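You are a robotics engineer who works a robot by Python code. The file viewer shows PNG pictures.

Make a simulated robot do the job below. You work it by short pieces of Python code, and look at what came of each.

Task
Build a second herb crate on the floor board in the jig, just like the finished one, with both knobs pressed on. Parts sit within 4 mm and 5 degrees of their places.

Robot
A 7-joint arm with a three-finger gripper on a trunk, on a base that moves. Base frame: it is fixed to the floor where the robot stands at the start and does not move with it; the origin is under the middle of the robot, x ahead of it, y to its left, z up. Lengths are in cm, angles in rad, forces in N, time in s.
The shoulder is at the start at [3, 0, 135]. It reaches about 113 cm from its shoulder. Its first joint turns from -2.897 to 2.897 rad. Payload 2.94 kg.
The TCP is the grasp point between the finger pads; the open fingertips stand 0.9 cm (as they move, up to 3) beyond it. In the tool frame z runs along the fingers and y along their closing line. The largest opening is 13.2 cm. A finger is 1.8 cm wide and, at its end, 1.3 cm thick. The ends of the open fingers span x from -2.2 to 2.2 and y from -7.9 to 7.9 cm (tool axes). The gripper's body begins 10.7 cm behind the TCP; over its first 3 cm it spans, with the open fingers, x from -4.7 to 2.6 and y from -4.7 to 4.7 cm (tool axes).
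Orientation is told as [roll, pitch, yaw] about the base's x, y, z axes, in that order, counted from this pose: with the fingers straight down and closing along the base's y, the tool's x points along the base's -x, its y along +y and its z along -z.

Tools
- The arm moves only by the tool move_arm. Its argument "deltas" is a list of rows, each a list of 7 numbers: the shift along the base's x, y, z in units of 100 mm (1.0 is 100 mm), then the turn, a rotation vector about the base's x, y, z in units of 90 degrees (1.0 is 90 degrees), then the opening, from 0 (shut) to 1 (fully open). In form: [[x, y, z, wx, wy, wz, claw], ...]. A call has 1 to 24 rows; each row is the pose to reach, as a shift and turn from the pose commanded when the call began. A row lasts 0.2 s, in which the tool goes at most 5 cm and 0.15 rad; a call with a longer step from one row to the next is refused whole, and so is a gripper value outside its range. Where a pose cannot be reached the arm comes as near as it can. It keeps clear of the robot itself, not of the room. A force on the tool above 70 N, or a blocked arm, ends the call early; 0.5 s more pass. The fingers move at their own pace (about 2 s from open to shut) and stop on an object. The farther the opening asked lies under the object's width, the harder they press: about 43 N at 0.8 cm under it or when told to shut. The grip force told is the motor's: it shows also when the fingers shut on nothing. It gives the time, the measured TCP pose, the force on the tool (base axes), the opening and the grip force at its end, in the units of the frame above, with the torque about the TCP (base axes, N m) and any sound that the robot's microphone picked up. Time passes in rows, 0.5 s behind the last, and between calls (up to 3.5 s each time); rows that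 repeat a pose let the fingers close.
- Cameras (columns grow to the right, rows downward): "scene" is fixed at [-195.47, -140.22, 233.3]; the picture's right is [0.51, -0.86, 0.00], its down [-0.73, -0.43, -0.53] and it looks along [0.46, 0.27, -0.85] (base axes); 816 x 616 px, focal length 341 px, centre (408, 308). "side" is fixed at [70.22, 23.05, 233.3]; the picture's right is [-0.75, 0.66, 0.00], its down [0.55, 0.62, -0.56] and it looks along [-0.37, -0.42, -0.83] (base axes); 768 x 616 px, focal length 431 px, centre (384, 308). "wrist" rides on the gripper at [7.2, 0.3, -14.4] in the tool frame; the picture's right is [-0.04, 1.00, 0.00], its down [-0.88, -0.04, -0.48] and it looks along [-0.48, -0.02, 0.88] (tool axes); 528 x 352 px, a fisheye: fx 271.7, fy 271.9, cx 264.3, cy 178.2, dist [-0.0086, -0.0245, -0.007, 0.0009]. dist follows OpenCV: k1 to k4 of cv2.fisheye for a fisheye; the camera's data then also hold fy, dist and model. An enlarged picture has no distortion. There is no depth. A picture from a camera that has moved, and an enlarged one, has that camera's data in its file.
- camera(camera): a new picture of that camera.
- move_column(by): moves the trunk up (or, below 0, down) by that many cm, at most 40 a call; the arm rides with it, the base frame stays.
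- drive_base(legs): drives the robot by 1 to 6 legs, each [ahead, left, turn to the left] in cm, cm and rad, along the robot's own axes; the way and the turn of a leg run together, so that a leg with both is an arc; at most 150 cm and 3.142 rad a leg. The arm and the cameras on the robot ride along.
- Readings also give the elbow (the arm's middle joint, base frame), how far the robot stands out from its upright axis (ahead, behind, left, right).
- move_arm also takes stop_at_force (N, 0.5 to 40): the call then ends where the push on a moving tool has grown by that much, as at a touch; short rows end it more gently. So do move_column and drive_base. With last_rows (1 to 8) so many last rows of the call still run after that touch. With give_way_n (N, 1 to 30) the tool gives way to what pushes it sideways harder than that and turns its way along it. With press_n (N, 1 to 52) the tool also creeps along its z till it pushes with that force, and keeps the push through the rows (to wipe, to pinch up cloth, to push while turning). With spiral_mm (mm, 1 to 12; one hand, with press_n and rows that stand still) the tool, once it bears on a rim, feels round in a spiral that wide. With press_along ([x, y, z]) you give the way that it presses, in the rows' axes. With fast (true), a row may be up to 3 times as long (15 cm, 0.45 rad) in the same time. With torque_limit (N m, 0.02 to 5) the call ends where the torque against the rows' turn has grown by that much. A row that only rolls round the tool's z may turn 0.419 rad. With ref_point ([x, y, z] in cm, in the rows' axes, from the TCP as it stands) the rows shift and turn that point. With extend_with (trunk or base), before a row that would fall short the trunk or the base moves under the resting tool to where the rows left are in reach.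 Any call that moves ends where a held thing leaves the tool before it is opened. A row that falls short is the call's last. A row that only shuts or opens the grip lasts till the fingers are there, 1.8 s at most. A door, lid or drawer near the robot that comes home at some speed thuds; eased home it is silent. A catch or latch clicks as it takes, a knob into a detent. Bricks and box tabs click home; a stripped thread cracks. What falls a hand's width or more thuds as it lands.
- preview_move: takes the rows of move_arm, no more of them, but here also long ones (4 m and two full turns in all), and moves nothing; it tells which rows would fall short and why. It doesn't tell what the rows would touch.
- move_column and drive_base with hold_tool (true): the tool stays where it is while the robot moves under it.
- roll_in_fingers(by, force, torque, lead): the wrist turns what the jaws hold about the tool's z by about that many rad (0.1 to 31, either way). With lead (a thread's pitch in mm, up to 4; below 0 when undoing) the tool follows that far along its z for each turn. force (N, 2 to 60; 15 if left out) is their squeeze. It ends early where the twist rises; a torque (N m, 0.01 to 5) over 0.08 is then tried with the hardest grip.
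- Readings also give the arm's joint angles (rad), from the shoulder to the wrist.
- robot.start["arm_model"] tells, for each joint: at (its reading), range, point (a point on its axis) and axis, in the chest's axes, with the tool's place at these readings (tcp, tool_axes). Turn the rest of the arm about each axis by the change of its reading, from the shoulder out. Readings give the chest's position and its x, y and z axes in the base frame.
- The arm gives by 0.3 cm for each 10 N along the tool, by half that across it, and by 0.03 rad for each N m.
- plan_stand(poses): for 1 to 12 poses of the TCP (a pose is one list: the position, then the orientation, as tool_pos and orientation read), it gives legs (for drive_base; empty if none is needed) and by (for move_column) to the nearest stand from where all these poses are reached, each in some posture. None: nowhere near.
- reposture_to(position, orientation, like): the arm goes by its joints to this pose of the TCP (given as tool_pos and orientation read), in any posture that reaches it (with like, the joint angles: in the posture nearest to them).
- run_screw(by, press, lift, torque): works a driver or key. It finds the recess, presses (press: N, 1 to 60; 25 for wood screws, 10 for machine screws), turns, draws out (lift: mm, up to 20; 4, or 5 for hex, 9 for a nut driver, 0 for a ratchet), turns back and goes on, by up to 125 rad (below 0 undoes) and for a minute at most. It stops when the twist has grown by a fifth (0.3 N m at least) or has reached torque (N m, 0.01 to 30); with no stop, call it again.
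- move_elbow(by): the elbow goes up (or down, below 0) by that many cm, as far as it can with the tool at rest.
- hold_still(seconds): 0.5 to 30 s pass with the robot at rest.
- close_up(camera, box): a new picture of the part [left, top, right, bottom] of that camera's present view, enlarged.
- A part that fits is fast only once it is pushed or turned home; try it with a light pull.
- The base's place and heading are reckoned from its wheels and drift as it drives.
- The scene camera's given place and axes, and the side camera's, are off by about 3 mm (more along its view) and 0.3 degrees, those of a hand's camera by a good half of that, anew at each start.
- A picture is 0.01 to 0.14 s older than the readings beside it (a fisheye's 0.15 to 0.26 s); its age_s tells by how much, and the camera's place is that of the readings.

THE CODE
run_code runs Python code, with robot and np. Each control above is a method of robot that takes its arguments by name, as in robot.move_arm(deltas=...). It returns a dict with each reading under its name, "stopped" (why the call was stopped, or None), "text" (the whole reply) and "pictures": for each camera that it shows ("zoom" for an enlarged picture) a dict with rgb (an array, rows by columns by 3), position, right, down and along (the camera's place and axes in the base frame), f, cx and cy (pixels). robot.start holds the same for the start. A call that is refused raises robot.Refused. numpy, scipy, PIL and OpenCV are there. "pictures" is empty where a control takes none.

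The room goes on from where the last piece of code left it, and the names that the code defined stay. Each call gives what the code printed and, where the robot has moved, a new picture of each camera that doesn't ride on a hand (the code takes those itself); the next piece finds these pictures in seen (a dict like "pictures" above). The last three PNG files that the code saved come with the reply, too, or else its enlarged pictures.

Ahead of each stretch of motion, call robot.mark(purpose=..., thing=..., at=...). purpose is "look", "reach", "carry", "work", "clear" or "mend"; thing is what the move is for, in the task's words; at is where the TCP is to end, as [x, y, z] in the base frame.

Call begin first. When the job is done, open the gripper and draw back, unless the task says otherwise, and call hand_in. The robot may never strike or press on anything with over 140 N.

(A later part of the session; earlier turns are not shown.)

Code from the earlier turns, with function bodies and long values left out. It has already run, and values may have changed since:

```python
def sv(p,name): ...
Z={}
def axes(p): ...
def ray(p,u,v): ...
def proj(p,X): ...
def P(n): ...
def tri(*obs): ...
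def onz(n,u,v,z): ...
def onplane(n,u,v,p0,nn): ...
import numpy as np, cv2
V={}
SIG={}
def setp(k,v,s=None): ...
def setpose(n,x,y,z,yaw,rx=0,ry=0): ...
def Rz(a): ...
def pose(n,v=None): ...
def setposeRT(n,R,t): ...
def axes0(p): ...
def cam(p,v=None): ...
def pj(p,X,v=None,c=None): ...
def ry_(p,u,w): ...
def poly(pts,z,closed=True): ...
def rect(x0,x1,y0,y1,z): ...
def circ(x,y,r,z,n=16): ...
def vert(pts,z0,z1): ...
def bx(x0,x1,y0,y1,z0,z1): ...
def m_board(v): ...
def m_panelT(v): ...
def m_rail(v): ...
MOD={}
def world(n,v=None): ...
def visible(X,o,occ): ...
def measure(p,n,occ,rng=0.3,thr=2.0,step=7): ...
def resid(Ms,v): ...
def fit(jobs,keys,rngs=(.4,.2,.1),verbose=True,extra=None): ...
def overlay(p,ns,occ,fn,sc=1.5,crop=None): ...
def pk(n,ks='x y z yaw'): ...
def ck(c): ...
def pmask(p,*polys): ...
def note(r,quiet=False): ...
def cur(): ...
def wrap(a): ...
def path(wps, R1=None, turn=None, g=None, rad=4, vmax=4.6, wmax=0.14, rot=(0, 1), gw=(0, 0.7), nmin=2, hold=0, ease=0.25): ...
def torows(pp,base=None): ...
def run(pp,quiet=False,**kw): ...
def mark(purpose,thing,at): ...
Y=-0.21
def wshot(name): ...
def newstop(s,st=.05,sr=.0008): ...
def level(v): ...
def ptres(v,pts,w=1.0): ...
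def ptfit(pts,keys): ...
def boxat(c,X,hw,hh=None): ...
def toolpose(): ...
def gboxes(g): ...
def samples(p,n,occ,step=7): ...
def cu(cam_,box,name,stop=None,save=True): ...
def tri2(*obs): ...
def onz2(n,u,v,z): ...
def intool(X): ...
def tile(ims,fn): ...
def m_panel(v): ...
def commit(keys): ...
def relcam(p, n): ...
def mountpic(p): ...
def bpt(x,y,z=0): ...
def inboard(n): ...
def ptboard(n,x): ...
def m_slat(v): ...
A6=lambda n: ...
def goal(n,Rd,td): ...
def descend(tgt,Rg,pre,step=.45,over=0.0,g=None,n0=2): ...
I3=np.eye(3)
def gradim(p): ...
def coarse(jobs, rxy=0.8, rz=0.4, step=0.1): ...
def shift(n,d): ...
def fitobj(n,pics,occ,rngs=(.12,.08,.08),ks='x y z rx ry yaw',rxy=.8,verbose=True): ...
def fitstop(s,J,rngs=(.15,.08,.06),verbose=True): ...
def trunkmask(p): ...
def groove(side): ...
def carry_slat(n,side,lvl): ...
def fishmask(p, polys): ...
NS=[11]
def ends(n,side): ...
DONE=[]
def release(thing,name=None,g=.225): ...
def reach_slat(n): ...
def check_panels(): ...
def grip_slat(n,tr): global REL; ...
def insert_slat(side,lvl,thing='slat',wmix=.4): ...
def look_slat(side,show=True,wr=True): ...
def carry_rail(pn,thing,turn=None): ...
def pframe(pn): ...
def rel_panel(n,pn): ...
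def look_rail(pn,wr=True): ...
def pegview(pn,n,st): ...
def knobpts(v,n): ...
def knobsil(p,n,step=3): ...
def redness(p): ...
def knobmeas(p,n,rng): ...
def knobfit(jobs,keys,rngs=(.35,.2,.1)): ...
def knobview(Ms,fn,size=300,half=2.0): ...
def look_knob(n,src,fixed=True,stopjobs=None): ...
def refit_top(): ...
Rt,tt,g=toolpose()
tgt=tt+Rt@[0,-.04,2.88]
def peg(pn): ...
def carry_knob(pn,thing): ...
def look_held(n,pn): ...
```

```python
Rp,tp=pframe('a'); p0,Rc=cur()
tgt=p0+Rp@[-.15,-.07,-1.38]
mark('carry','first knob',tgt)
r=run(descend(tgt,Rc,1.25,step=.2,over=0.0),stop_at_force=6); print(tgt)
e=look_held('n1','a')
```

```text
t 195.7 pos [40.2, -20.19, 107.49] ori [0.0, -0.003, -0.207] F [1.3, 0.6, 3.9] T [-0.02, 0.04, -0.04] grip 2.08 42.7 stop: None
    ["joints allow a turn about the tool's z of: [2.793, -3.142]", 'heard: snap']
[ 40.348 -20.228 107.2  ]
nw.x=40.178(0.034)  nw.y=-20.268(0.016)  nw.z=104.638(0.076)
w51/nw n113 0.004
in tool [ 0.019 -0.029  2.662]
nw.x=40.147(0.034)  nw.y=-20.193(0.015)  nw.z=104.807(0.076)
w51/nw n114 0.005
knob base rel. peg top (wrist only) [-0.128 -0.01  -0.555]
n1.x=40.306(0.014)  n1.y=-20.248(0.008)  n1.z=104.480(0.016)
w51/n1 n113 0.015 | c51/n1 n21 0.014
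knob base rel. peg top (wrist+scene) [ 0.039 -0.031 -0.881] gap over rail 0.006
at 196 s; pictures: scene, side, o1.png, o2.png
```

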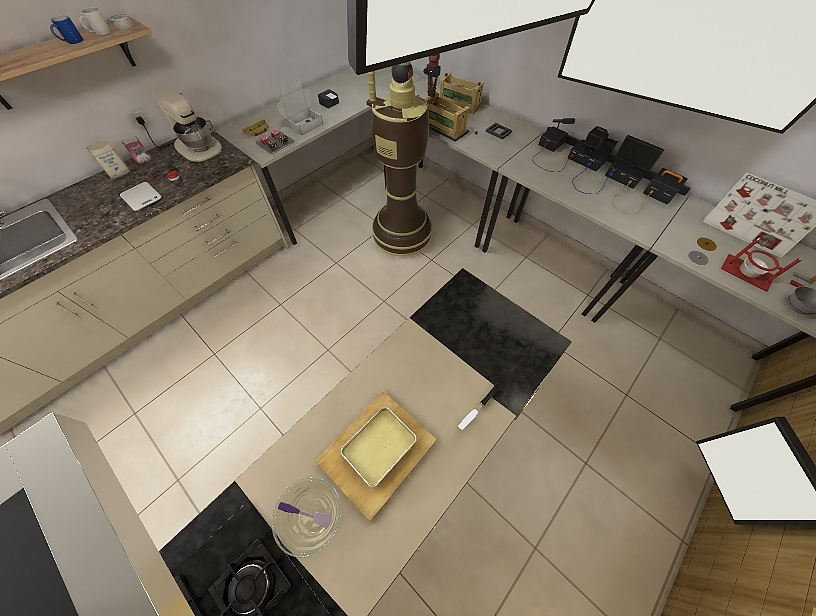

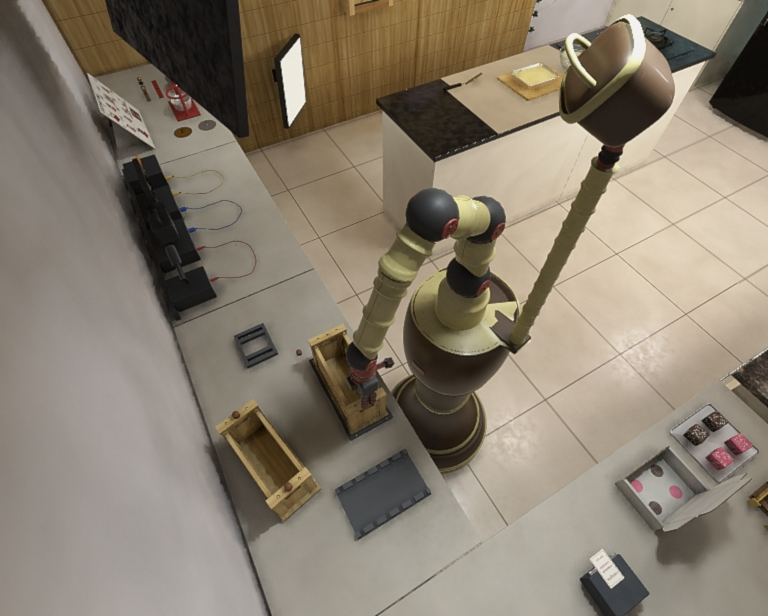

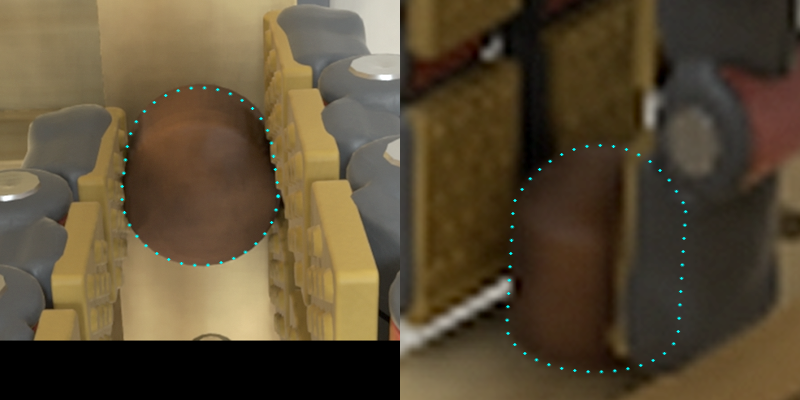

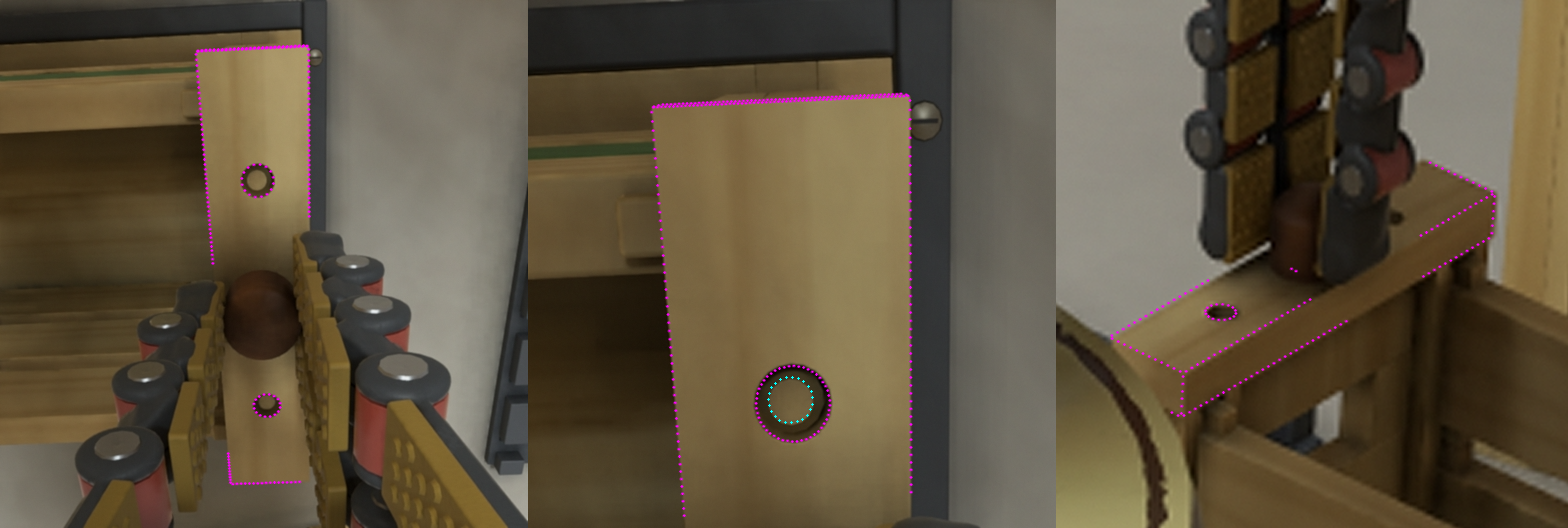

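```python
mark('work','first knob',cur()[0])
r=note(robot.move_arm(deltas=[[0,0,0,0,0,0,0]]*5,press_n=25))
e=look_held('n1','a')
```

```text
t 196.9 pos [40.2, -20.17, 107.36] ori [0.003, -0.006, -0.206] F [-3.0, 1.5, 24.5] T [0.02, 0.06, 0.04] grip 2.08 42.7 stop: None
    ['mean force: [-1.85, 1.44, 21.1]', "joints allow a turn about the tool's z of: [2.793, -3.142]"]
nw.x=40.185(0.038)  nw.y=-20.183(0.018)  nw.z=104.676(0.086)
w52/nw n100 0.004
in tool [ 0.054 -0.024  2.6  ]
nw.x=40.190(0.037)  nw.y=-20.182(0.017)  nw.z=104.743(0.085)
w52/nw n102 0.005
knob base rel. peg top (wrist only) [-0.088  0.01  -0.619]
n1.x=40.286(0.013)  n1.y=-20.226(0.009)  n1.z=104.518(0.016)
w52/n1 n98 0.016 | c52/n1 n22 0.018
knob base rel. peg top (wrist+scene) [ 0.015 -0.013 -0.844] gap over rail 0.043
at 197 s; pictures: scene, side, o1.png, o2.png
```

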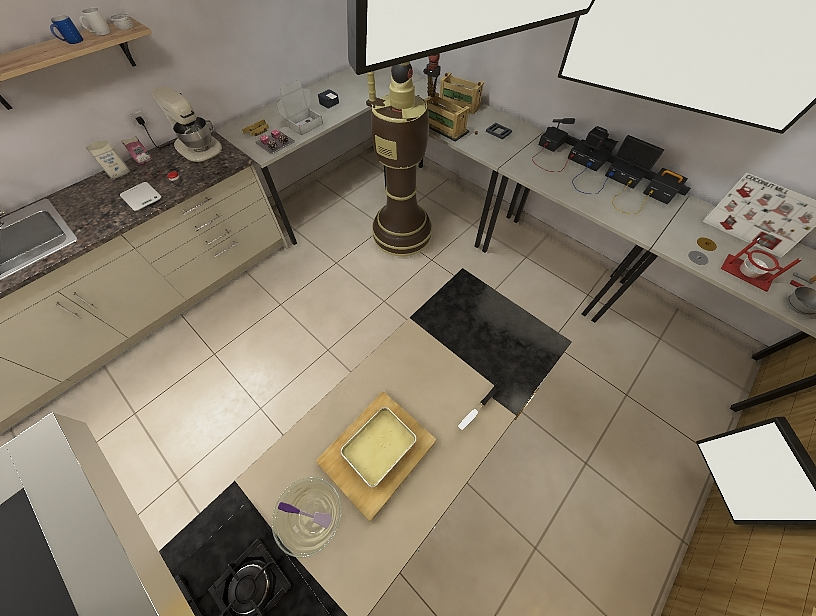

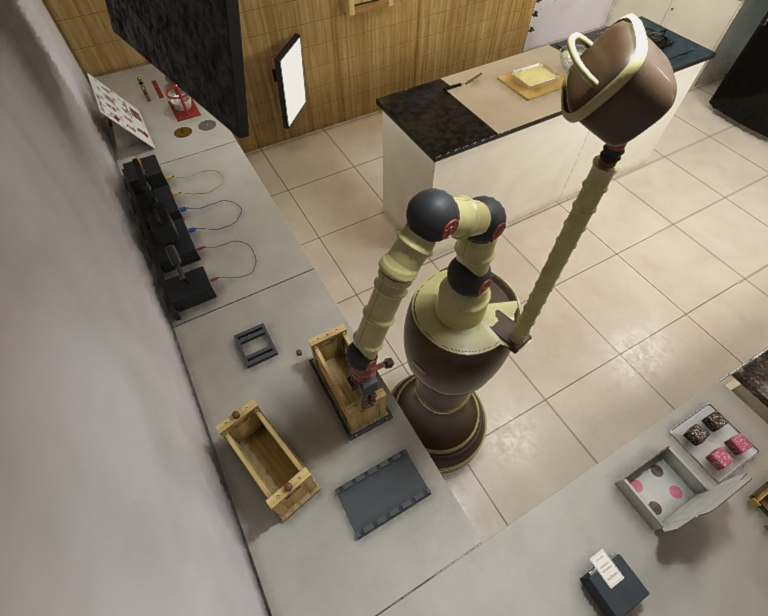

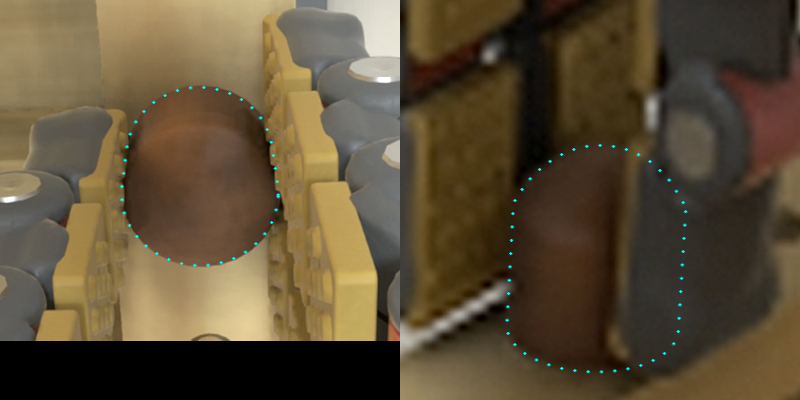

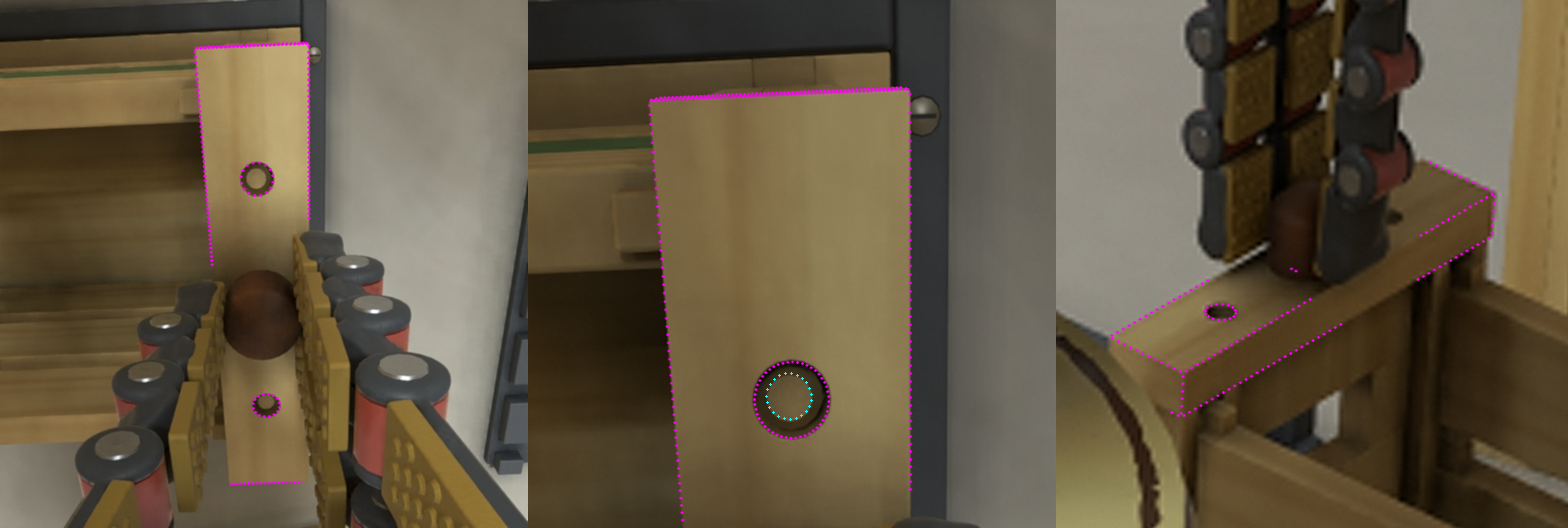

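```python
def rail_lift(pn):
    NS[0]+=1; k=str(NS[0]); t=pose(pn)[1]; rn='r'+pn
    s=cu('side',boxat('side',t+[0,0,-2],40),'s'+k,save=False); c=cu('scene',boxat('scene',t+[0,0,-2],22),'c'+k,save=False); trunkmask(c)
    MOD['h']=m_rail; setposeRT('h',*pose(rn)); fitobj('h',['s'+k,'c'+k],[],rxy=.3,verbose=False); print('rail moved',pose('h')[1]-pose(rn)[1])
    tile([overlay(s,[rn],[],None,1),overlay(c,[rn],[],None,1)],'o2.png')
mark('work','first knob',cur()[0]+[0,0,.25])
r=note(robot.move_arm(deltas=[[0,0,z/10,0,0,0,0] for z in (.4,.75,1.05,1.05,1.05,1.05)]))
rail_lift('a')
```

```text
t 198.2 pos [40.07, -20.18, 107.41] ori [0.004, -0.007, -0.207] F [1.2, 0.7, -1.6] T [0.03, -0.16, 0.02] grip 2.08 43.0 stop: None
    ['mean force: [0.83, 0.39, -1.34]', "joints allow a turn about the tool's z of: [2.793, -3.142]"]
h coarse [-0.2 -0.1 -0. ] in board [-0.153 13.892 16.355] [ 0.006 -0.005] -0.009913193000565536
rail moved [-0.166 -0.075  0.04 ]
at 198 s; pictures: scene, side, o2.png
```

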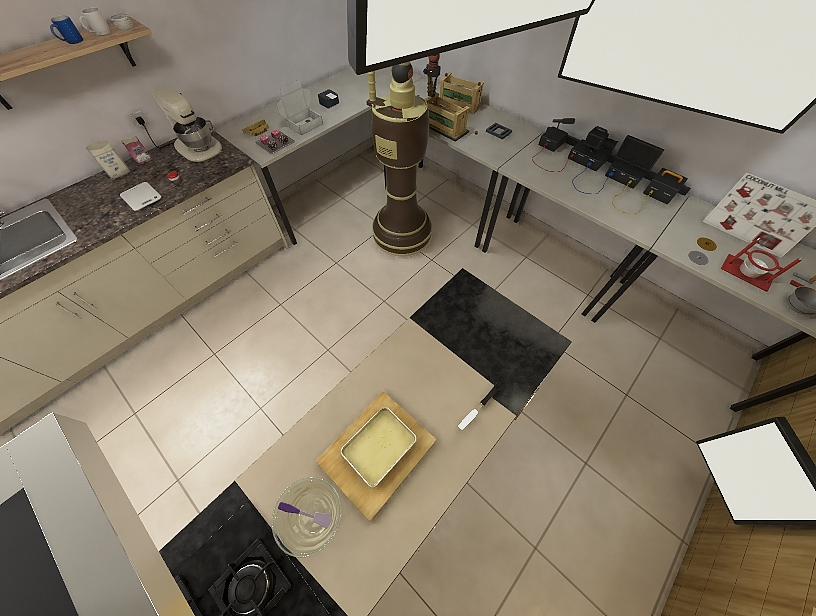

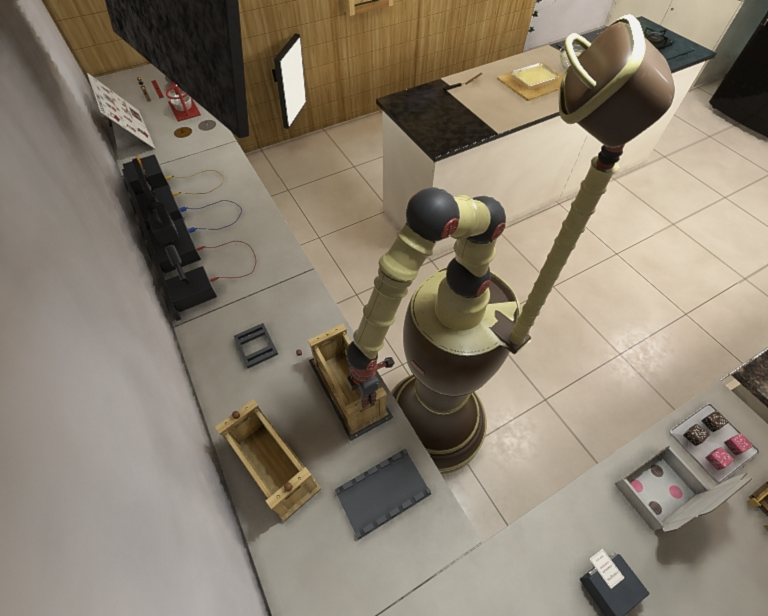

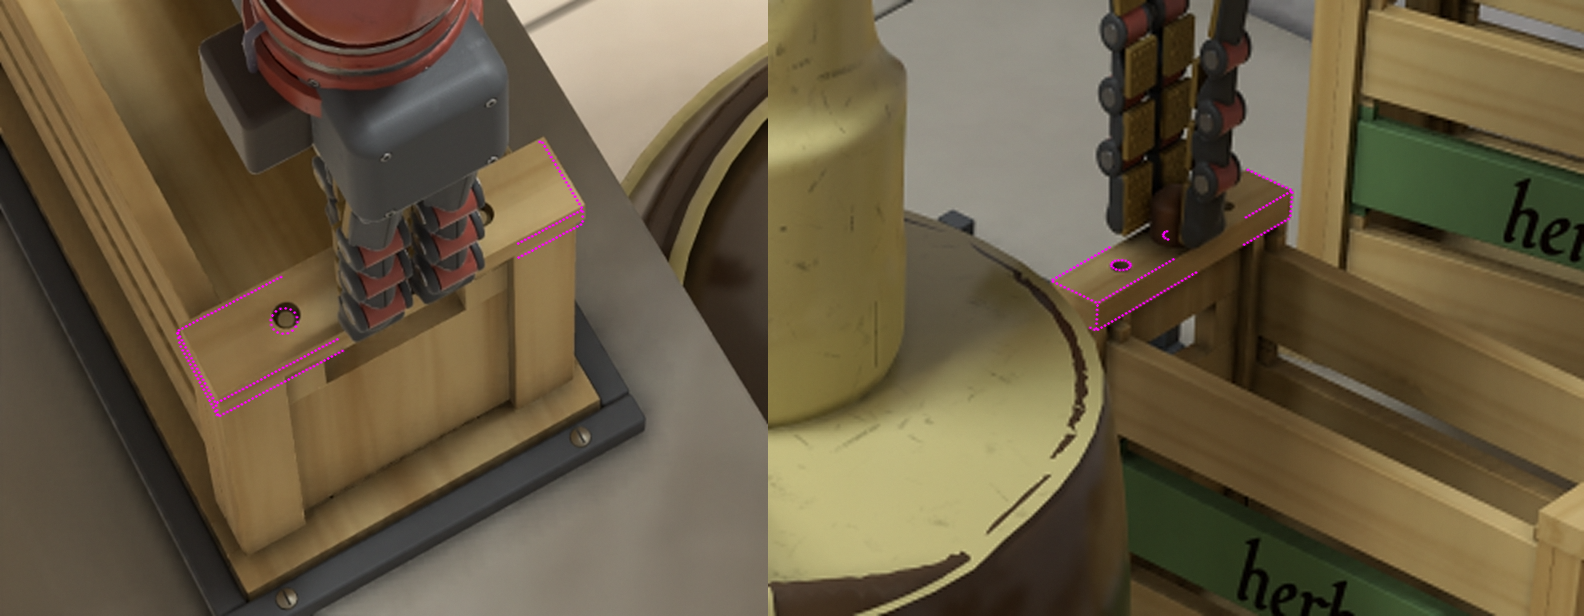

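```python
r=note(robot.move_arm(deltas=[[.014,.005,.02,0,0,0,0]]*4))
rail_lift('a')
```

```text
t 199.1 pos [40.18, -20.13, 107.59] ori [0.003, -0.003, -0.207] F [0.6, -0.1, -1.9] T [0.04, -0.07, 0.0] grip 2.08 42.4 stop: None
    ['mean force: [0.6, 0.51, -1.27]', "joints allow a turn about the tool's z of: [2.793, -3.142]"]
h coarse [-0.1  0.   0.3] in board [-0.097 13.929 16.586] [ 0.004 -0.002] -0.010641848123438699
rail moved [-0.102 -0.05   0.271]
at 199 s; pictures: scene, side, o2.png
```

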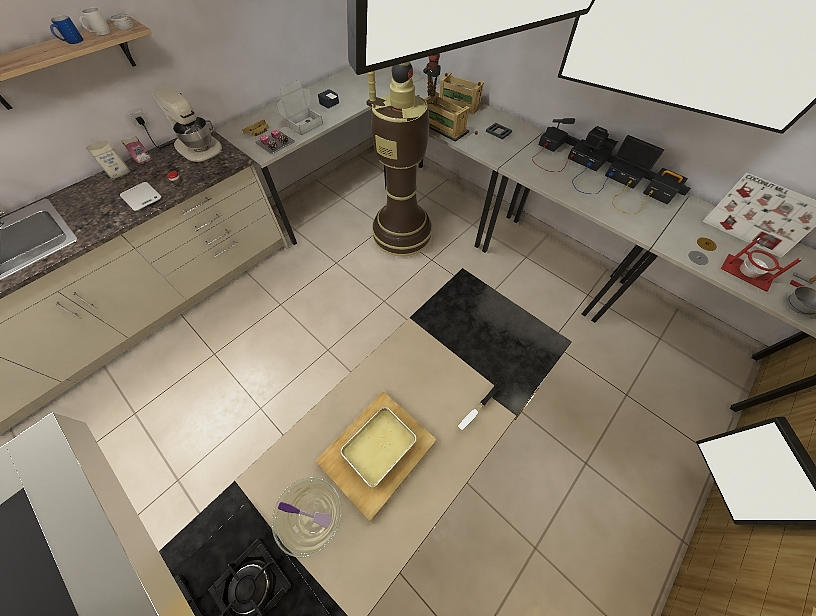

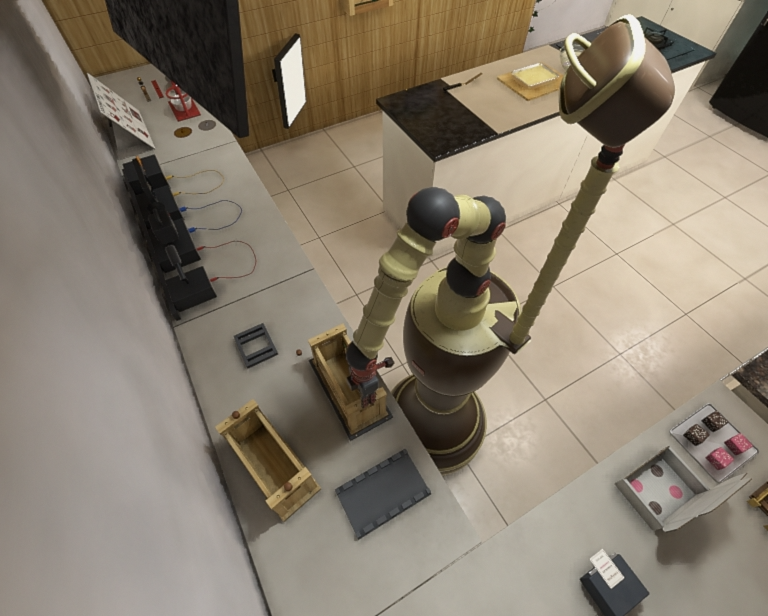

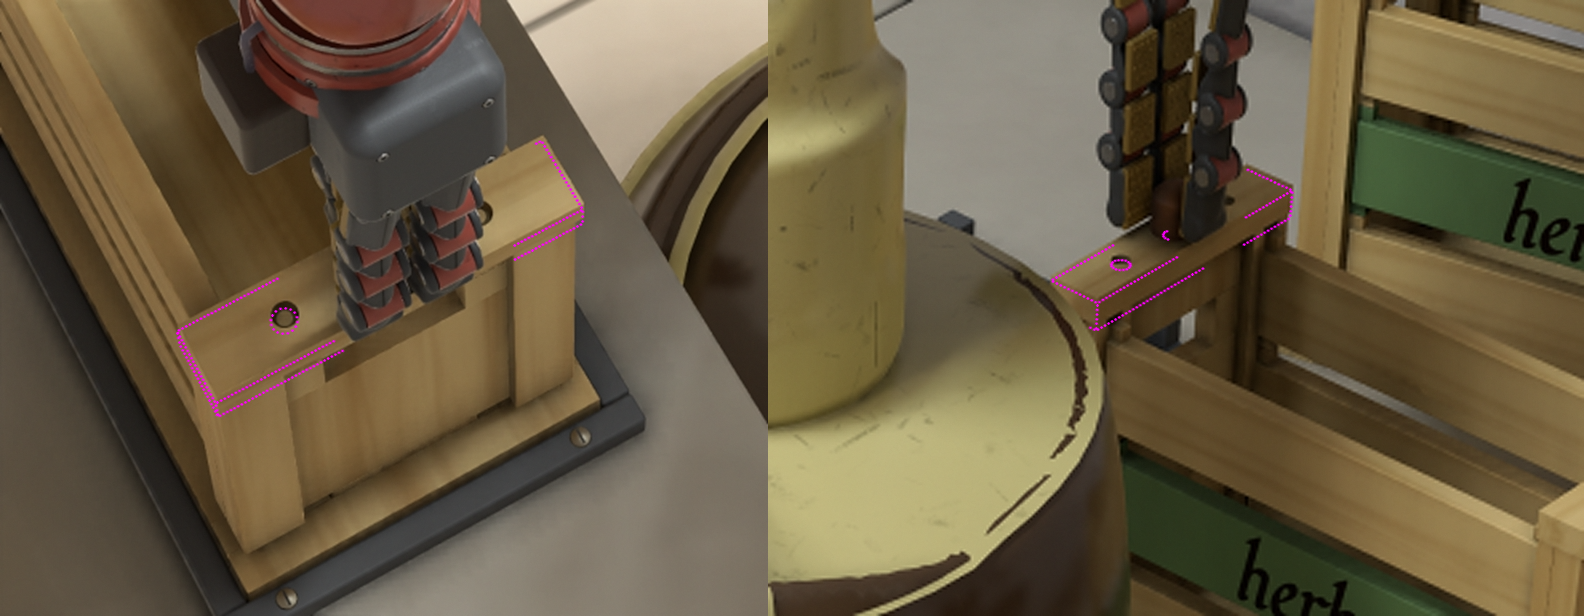

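```python
r=note(robot.move_arm(deltas=[[.008,.004,-.025,0,0,0,0],[.008,.004,-.05,0,0,0,0]]))
release('first knob',g=.31)
p0,Rc=cur(); t=pose('n2')[1]
mark('reach','second knob',t+[0,0,2.8])
pp=path([np.array([*p0[:2],112.5]),np.array([*t[:2],111.5]),t+[0,0,5.6]],Rz(Y),rad=3,rot=(.2,.8),vmax=4.4,ease=.3,hold=2); print(len(pp))
r=run(pp); print(t+[0,0,5.6])
tr=look_knob('n2',t,fixed=False)
check_panels(); refit_top()
k=str(NS[0]); setpose('n1',*(peg('a')-[0,0,.88]),0); Ms=knobfit([('s'+k,'n1'),('c'+k,'n1')],pk('n1','x y z')); print(pose('n1')[1]-peg('a'),V['n1.z']-V['ra.z'])
```

```text
t 200.0 pos [40.2, -20.22, 107.39] ori [0.001, 0.0, -0.209] F [-2.9, 0.9, 7.6] T [0.04, -0.02, 0.0] grip 2.08 43.2 stop: None
    ["joints allow a turn about the tool's z of: [2.793, -3.142]"]
t 201.8 pos [40.16, -20.07, 107.38] ori [-0.001, 0.0, -0.209] F [0.1, 0.1, -1.0] T [-0.01, 0.0, -0.01] grip 4.04 0.1 stop: None
    ['mean force: [-0.21, 0.17, -0.27]', "joints allow a turn about the tool's z of: [2.793, -3.142]"]
20
t 206.6 pos [42.76, -58.01, 91.66] ori [0.001, 0.0, -0.209] F [-0.9, -0.9, -0.2] T [0.0, 0.0, 0.01] grip 4.04 0.2 stop: None
    ['mean force: [0.06, -0.14, -0.13]', "joints allow a turn about the tool's z of: [3.491, -2.443]"]
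[ 42.787 -57.815  91.975]
nw.x=42.676(0.036)  nw.y=-57.717(0.010)  nw.z=86.494(0.086)
w55/nw n111 0.003
in tool (wrist) [0.22  0.221 5.057]
by reading [0.014 0.191 5.285]
a [-0.028 13.996 15.102] [-0.     0.001] -0.005748707600328776
b [ -0.083 -14.028  15.103] [ 0.005 -0.001] -3.136874487915291
ra [-0.067 14.022 16.313] [0.003 0.   ] -0.010118446896196861
rb [ -0.056 -14.07   16.325] [ 0.005 -0.   ] 0.004214348306182828
n1.x=40.215(0.011)  n1.y=-20.175(0.009)  n1.z=104.513(0.011)
s56/n1 n36 0.011 | c56/n1 n42 0.010
[-0.007  0.002 -0.849] 0.04001655086192102
at 207 s; pictures: scene, side, o1.png, o3.png
```

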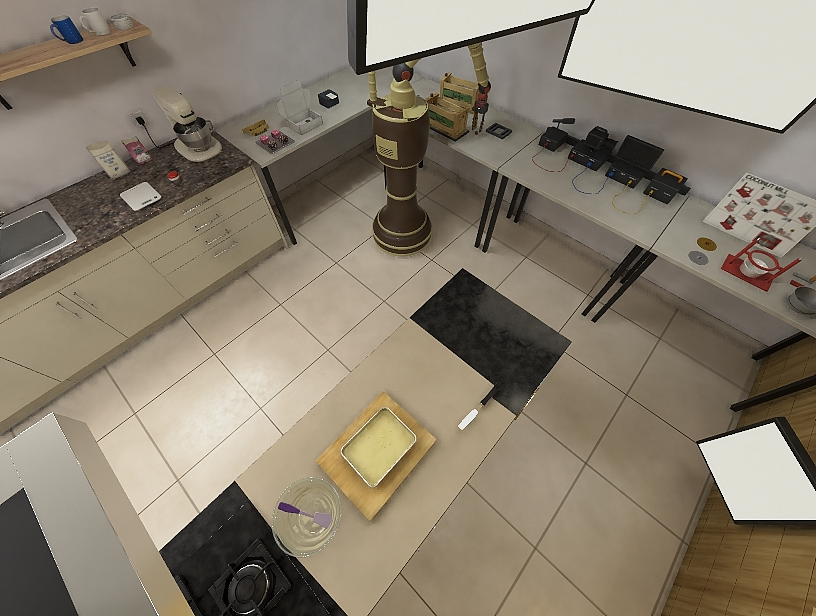

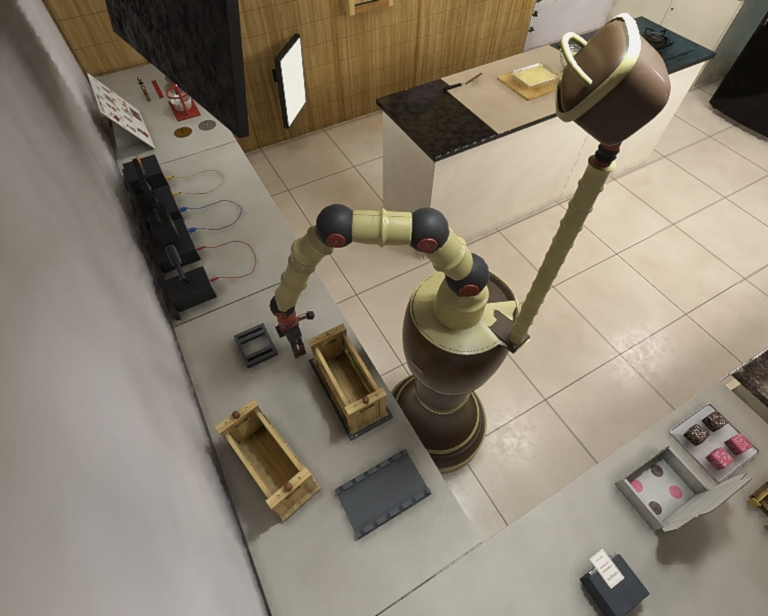

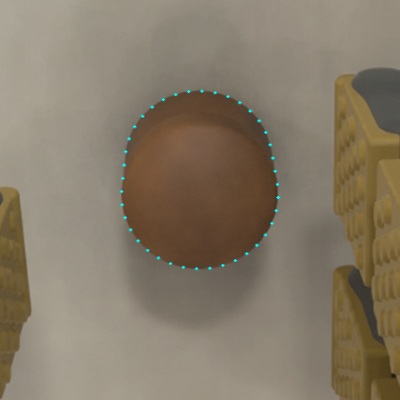

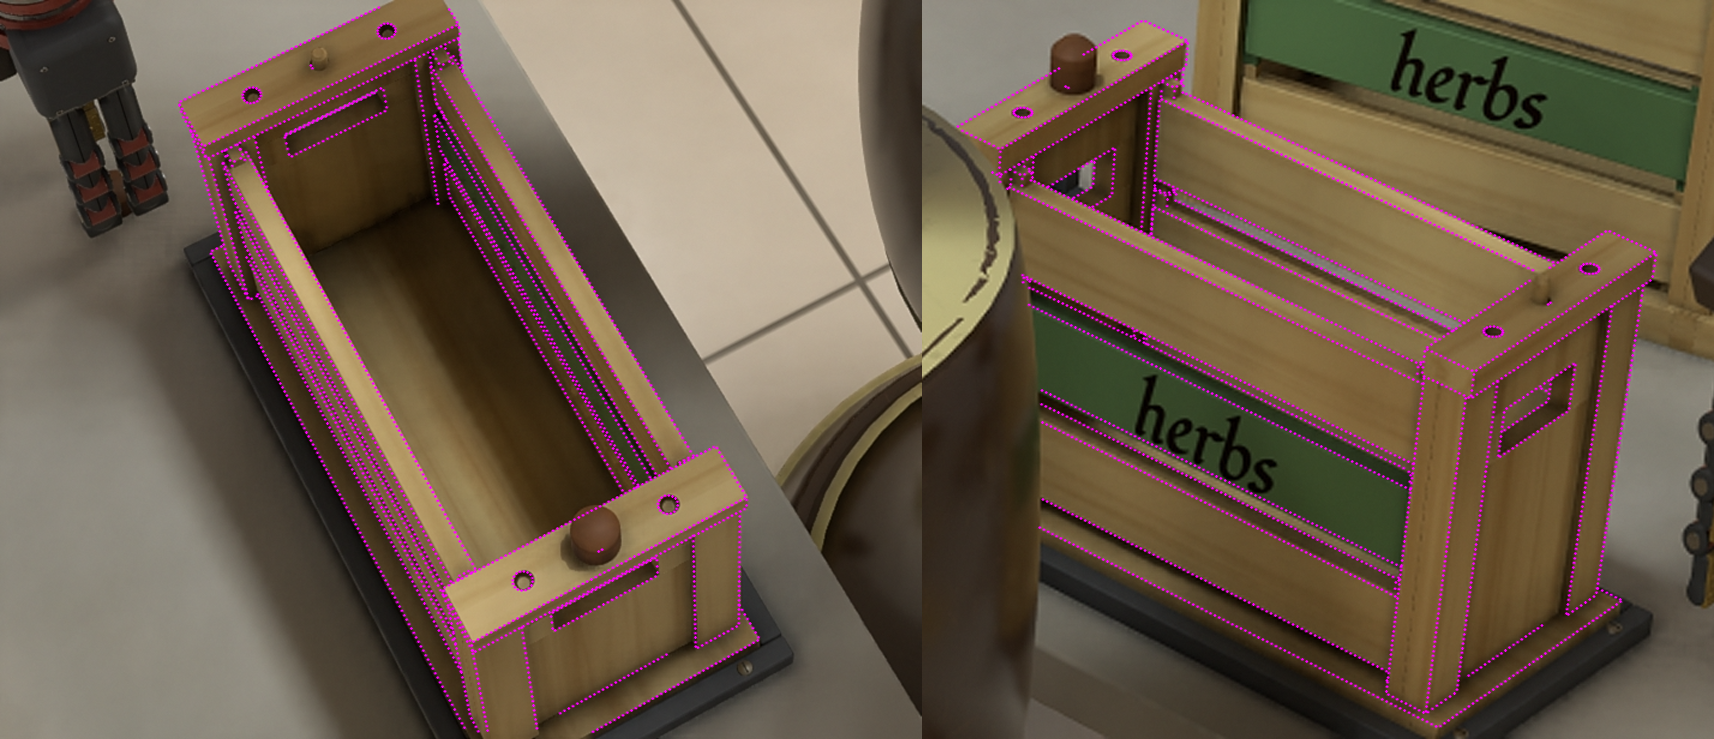

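```python
Rt,tt,g=toolpose()
tgt=tt+Rt@[.12,.24,2.37]
r=run(path([tgt],Rz(Y),vmax=1.2,g=.26),stop_at_force=6); print(tgt)
r=run([(np.zeros(3),I3,0.0)])
tr=look_knob('n2',pose('n2')[1],fixed=False)
assert 1.9<r['grip_width']<2.25 and r['finger_force']>25 and abs(tr[0])<.25
p0,Rc=cur(); hov=peg('b')+[0,0,.65+2.85]
mark('carry','second knob',hov-[0,0,1.55])
pp=path([np.array([*p0[:2],111.5]),np.array([*hov[:2],111.0]),hov],Rz(Y),rad=3.2,rot=(.2,.8),vmax=3.8,ease=.35,hold=5); print(len(pp))
r=run(pp); print(hov)
e=look_held('n2','b')
```

```text
t 208.2 pos [43.01, -57.54, 89.3] ori [-0.003, -0.004, -0.209] F [-0.1, 0.1, -0.2] T [0.01, 0.03, 0.01] grip 3.35 0.0 stop: None
    ["joints allow a turn about the tool's z of: [3.491, -2.443]"]
[ 42.693 -57.748  89.29 ]
t 209.2 pos [42.9, -57.76, 89.29] ori [-0.003, -0.004, -0.209] F [0.6, 0.6, 0.0] T [0.03, 0.01, 0.0] grip 2.08 42.5 stop: None
    ['mean force: [0.05, -0.1, 0.13]', "joints allow a turn about the tool's z of: [3.491, -2.443]"]
nw.x=42.767(0.056)  nw.y=-57.610(0.016)  nw.z=86.473(0.113)
w57/nw n103 0.004
in tool (wrist) [ 0.109 -0.055  2.783]
by reading [ 0.111 -0.069  2.915]
18
t 212.9 pos [34.41, -47.48, 109.22] ori [0.0, -0.001, -0.209] F [-0.3, -0.1, 0.6] T [0.0, 0.01, 0.01] grip 2.08 43.3 stop: None
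    ['mean force: [-0.26, 0.03, -0.03]', "joints allow a turn about the tool's z of: [3.491, -2.443]"]
[ 34.521 -47.626 108.863]
nw.x=34.380(0.032)  nw.y=-47.461(0.013)  nw.z=106.442(0.070)
w58/nw n121 0.004
in tool [ 0.114 -0.058  2.777]
nw.x=34.356(0.030)  nw.y=-47.537(0.012)  nw.z=106.545(0.067)
w58/nw n125 0.004
knob base rel. peg top (wrist only) [-0.178  0.061  1.182]
n2.x=34.441(0.012)  n2.y=-47.564(0.008)  n2.z=106.369(0.016)
w58/n2 n121 0.010 | c58/n2 n25 0.016
knob base rel. peg top (wrist+scene) [-0.09   0.051  1.006] gap over rail 1.884
at 213 s; pictures: scene, side, o1.png, o2.png
```

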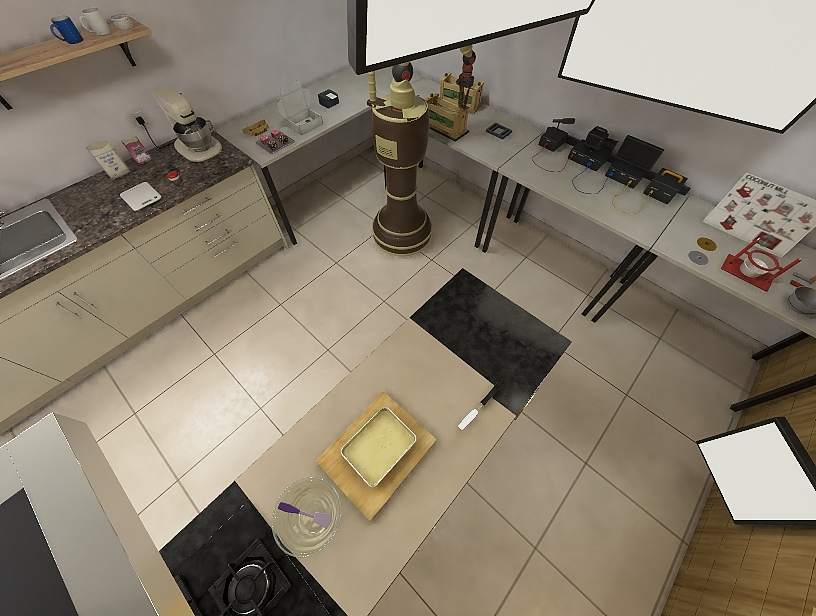

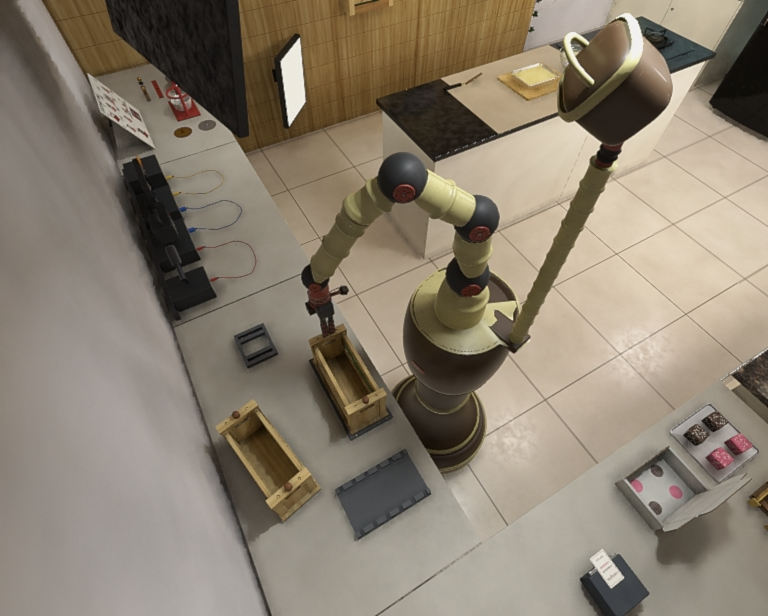

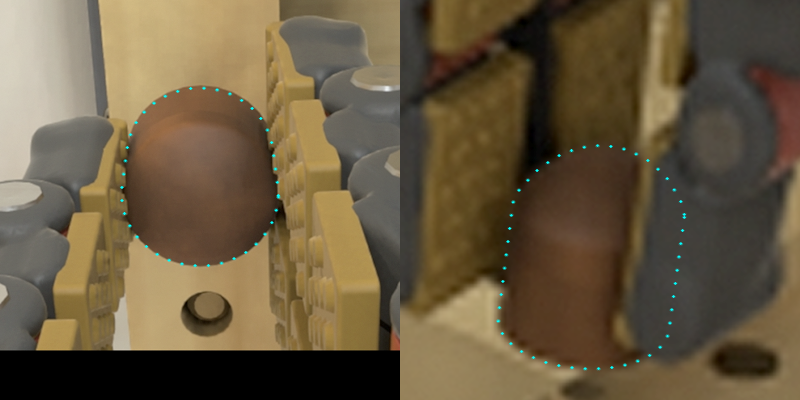

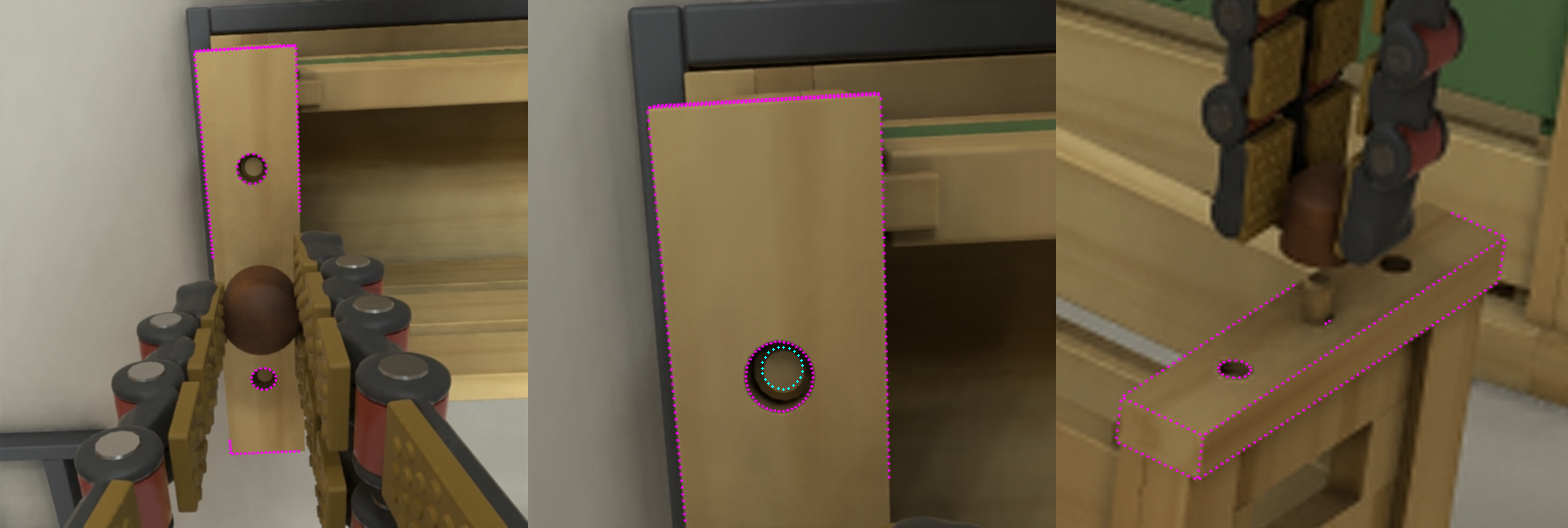

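```python
Rp,tp=pframe('b'); p0,Rc=cur()
tgt=p0+Rp@[.1,-.05,-1.93]
mark('carry','second knob',tgt)
r=run(descend(tgt,Rc,1.5,step=.2,over=0.0),stop_at_force=6); print(tgt)
e=look_held('n2','b')
```

```text
t 215.6 pos [34.58, -47.56, 107.49] ori [0.0, -0.003, -0.209] F [-0.9, 0.3, 1.5] T [0.02, -0.01, 0.0] grip 2.08 42.9 stop: stopped in row 10: the force on the tool changed by as much as was asked; the commanded pose now lies on the row's line, as far along as the tool got
    ["joints allow a turn about the tool's z of: [3.491, -2.443]", 'heard: snap', "stopped in row 10: the force on the tool changed by as much as was asked; the commanded pose now lies on the row's line, as far along as the tool got"]
[ 34.502 -47.54  107.29 ]
nw.x=34.442(0.032)  nw.y=-47.649(0.013)  nw.z=104.611(0.070)
w59/nw n130 0.004
in tool [ 0.127 -0.056  2.755]
nw.x=34.478(0.032)  nw.y=-47.602(0.013)  nw.z=104.712(0.069)
w59/nw n131 0.004
knob base rel. peg top (wrist only) [-0.048  0.012 -0.65 ]
n2.x=34.579(0.012)  n2.y=-47.630(0.008)  n2.z=104.502(0.015)
w59/n2 n132 0.010 | c59/n2 n29 0.020
knob base rel. peg top (wrist+scene) [ 0.056  0.004 -0.86 ] gap over rail 0.018
at 216 s; pictures: scene, side, o1.png, o2.png
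```

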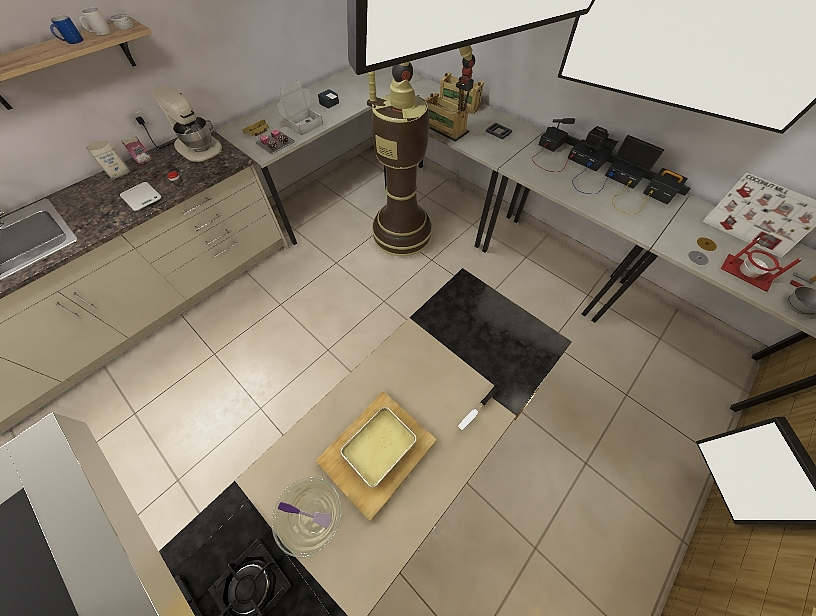

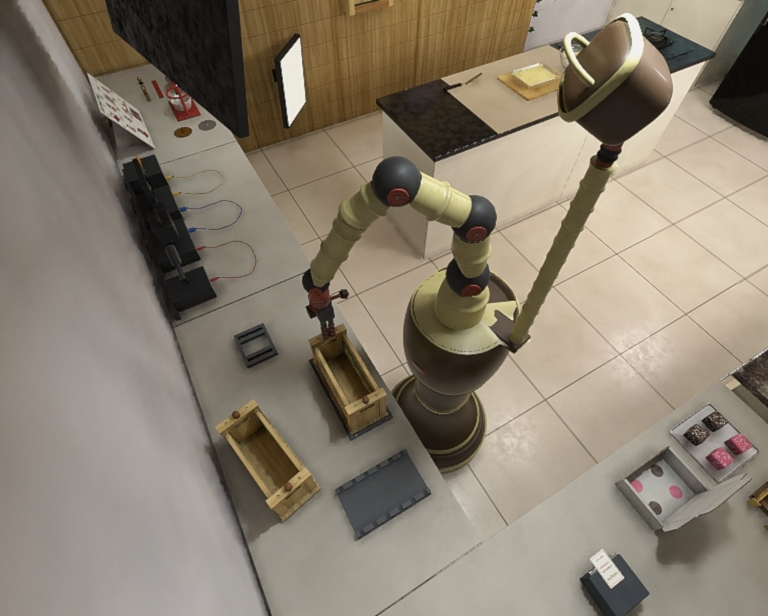

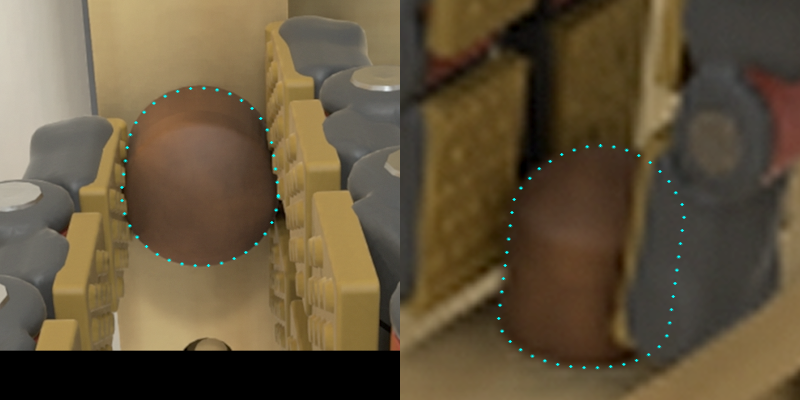

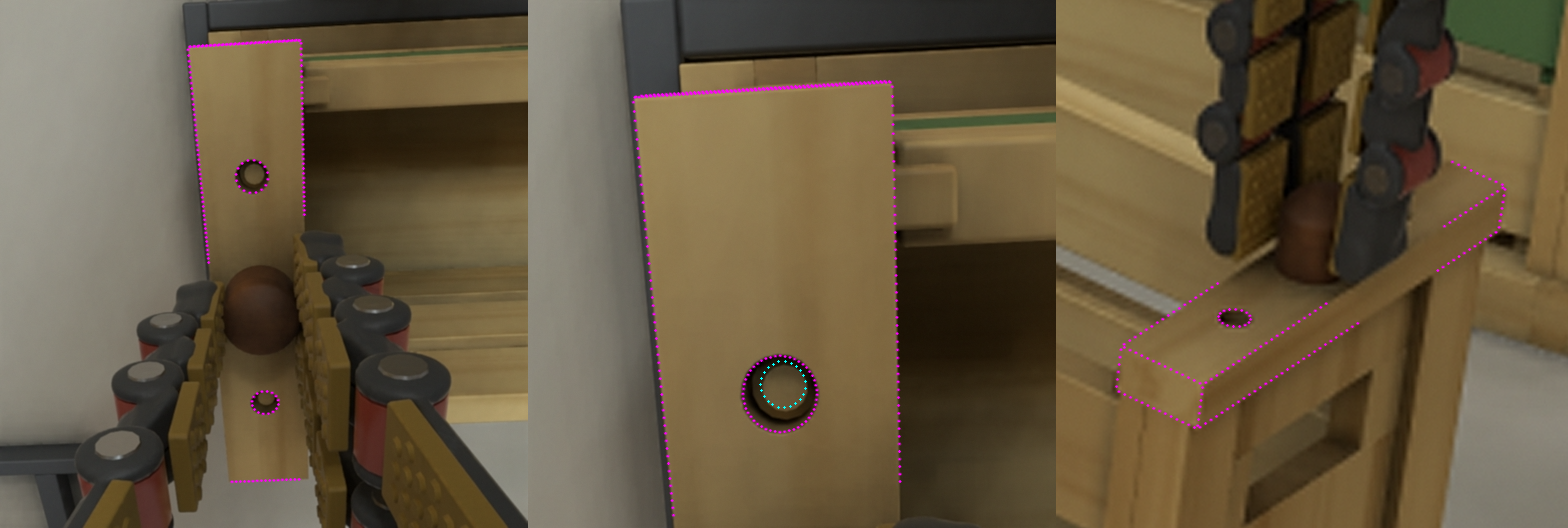

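```python
mark('work','second knob',cur()[0])
r=note(robot.move_arm(deltas=[[0,0,0,0,0,0,0]]*5,press_n=25))
up=min(1.25,r['wrist_force'][2]*.041+.22)
mark('work','second knob',cur()[0]+[0,0,.25])
r=note(robot.move_arm(deltas=[[0,0,up*q/10,0,0,0,0] for q in (.4,.75,1,1,1,1)]))
rail_lift('b')
```

```text
t 216.9 pos [34.59, -47.54, 107.45] ori [0.0, -0.001, -0.211] F [-4.2, 1.0, 24.1] T [0.09, 0.15, -0.03] grip 2.08 42.5 stop: None
    ['mean force: [-2.56, 0.92, 19.89]', "joints allow a turn about the tool's z of: [3.491, -2.443]"]
t 218.2 pos [34.5, -47.57, 107.6] ori [0.001, -0.003, -0.209] F [0.2, 0.5, -1.4] T [0.01, -0.02, 0.0] grip 2.08 43.6 stop: None
    ['mean force: [0.14, -0.01, -1.4]', "joints allow a turn about the tool's z of: [3.491, -2.443]"]
h coarse [-0.1  0.   0.2] in board [ -0.133 -14.061  16.509] [ 0.    -0.004] 0.0034935030273030563
rail moved [-0.073  0.024  0.184]
at 218 s; pictures: scene, side, o2.png
```

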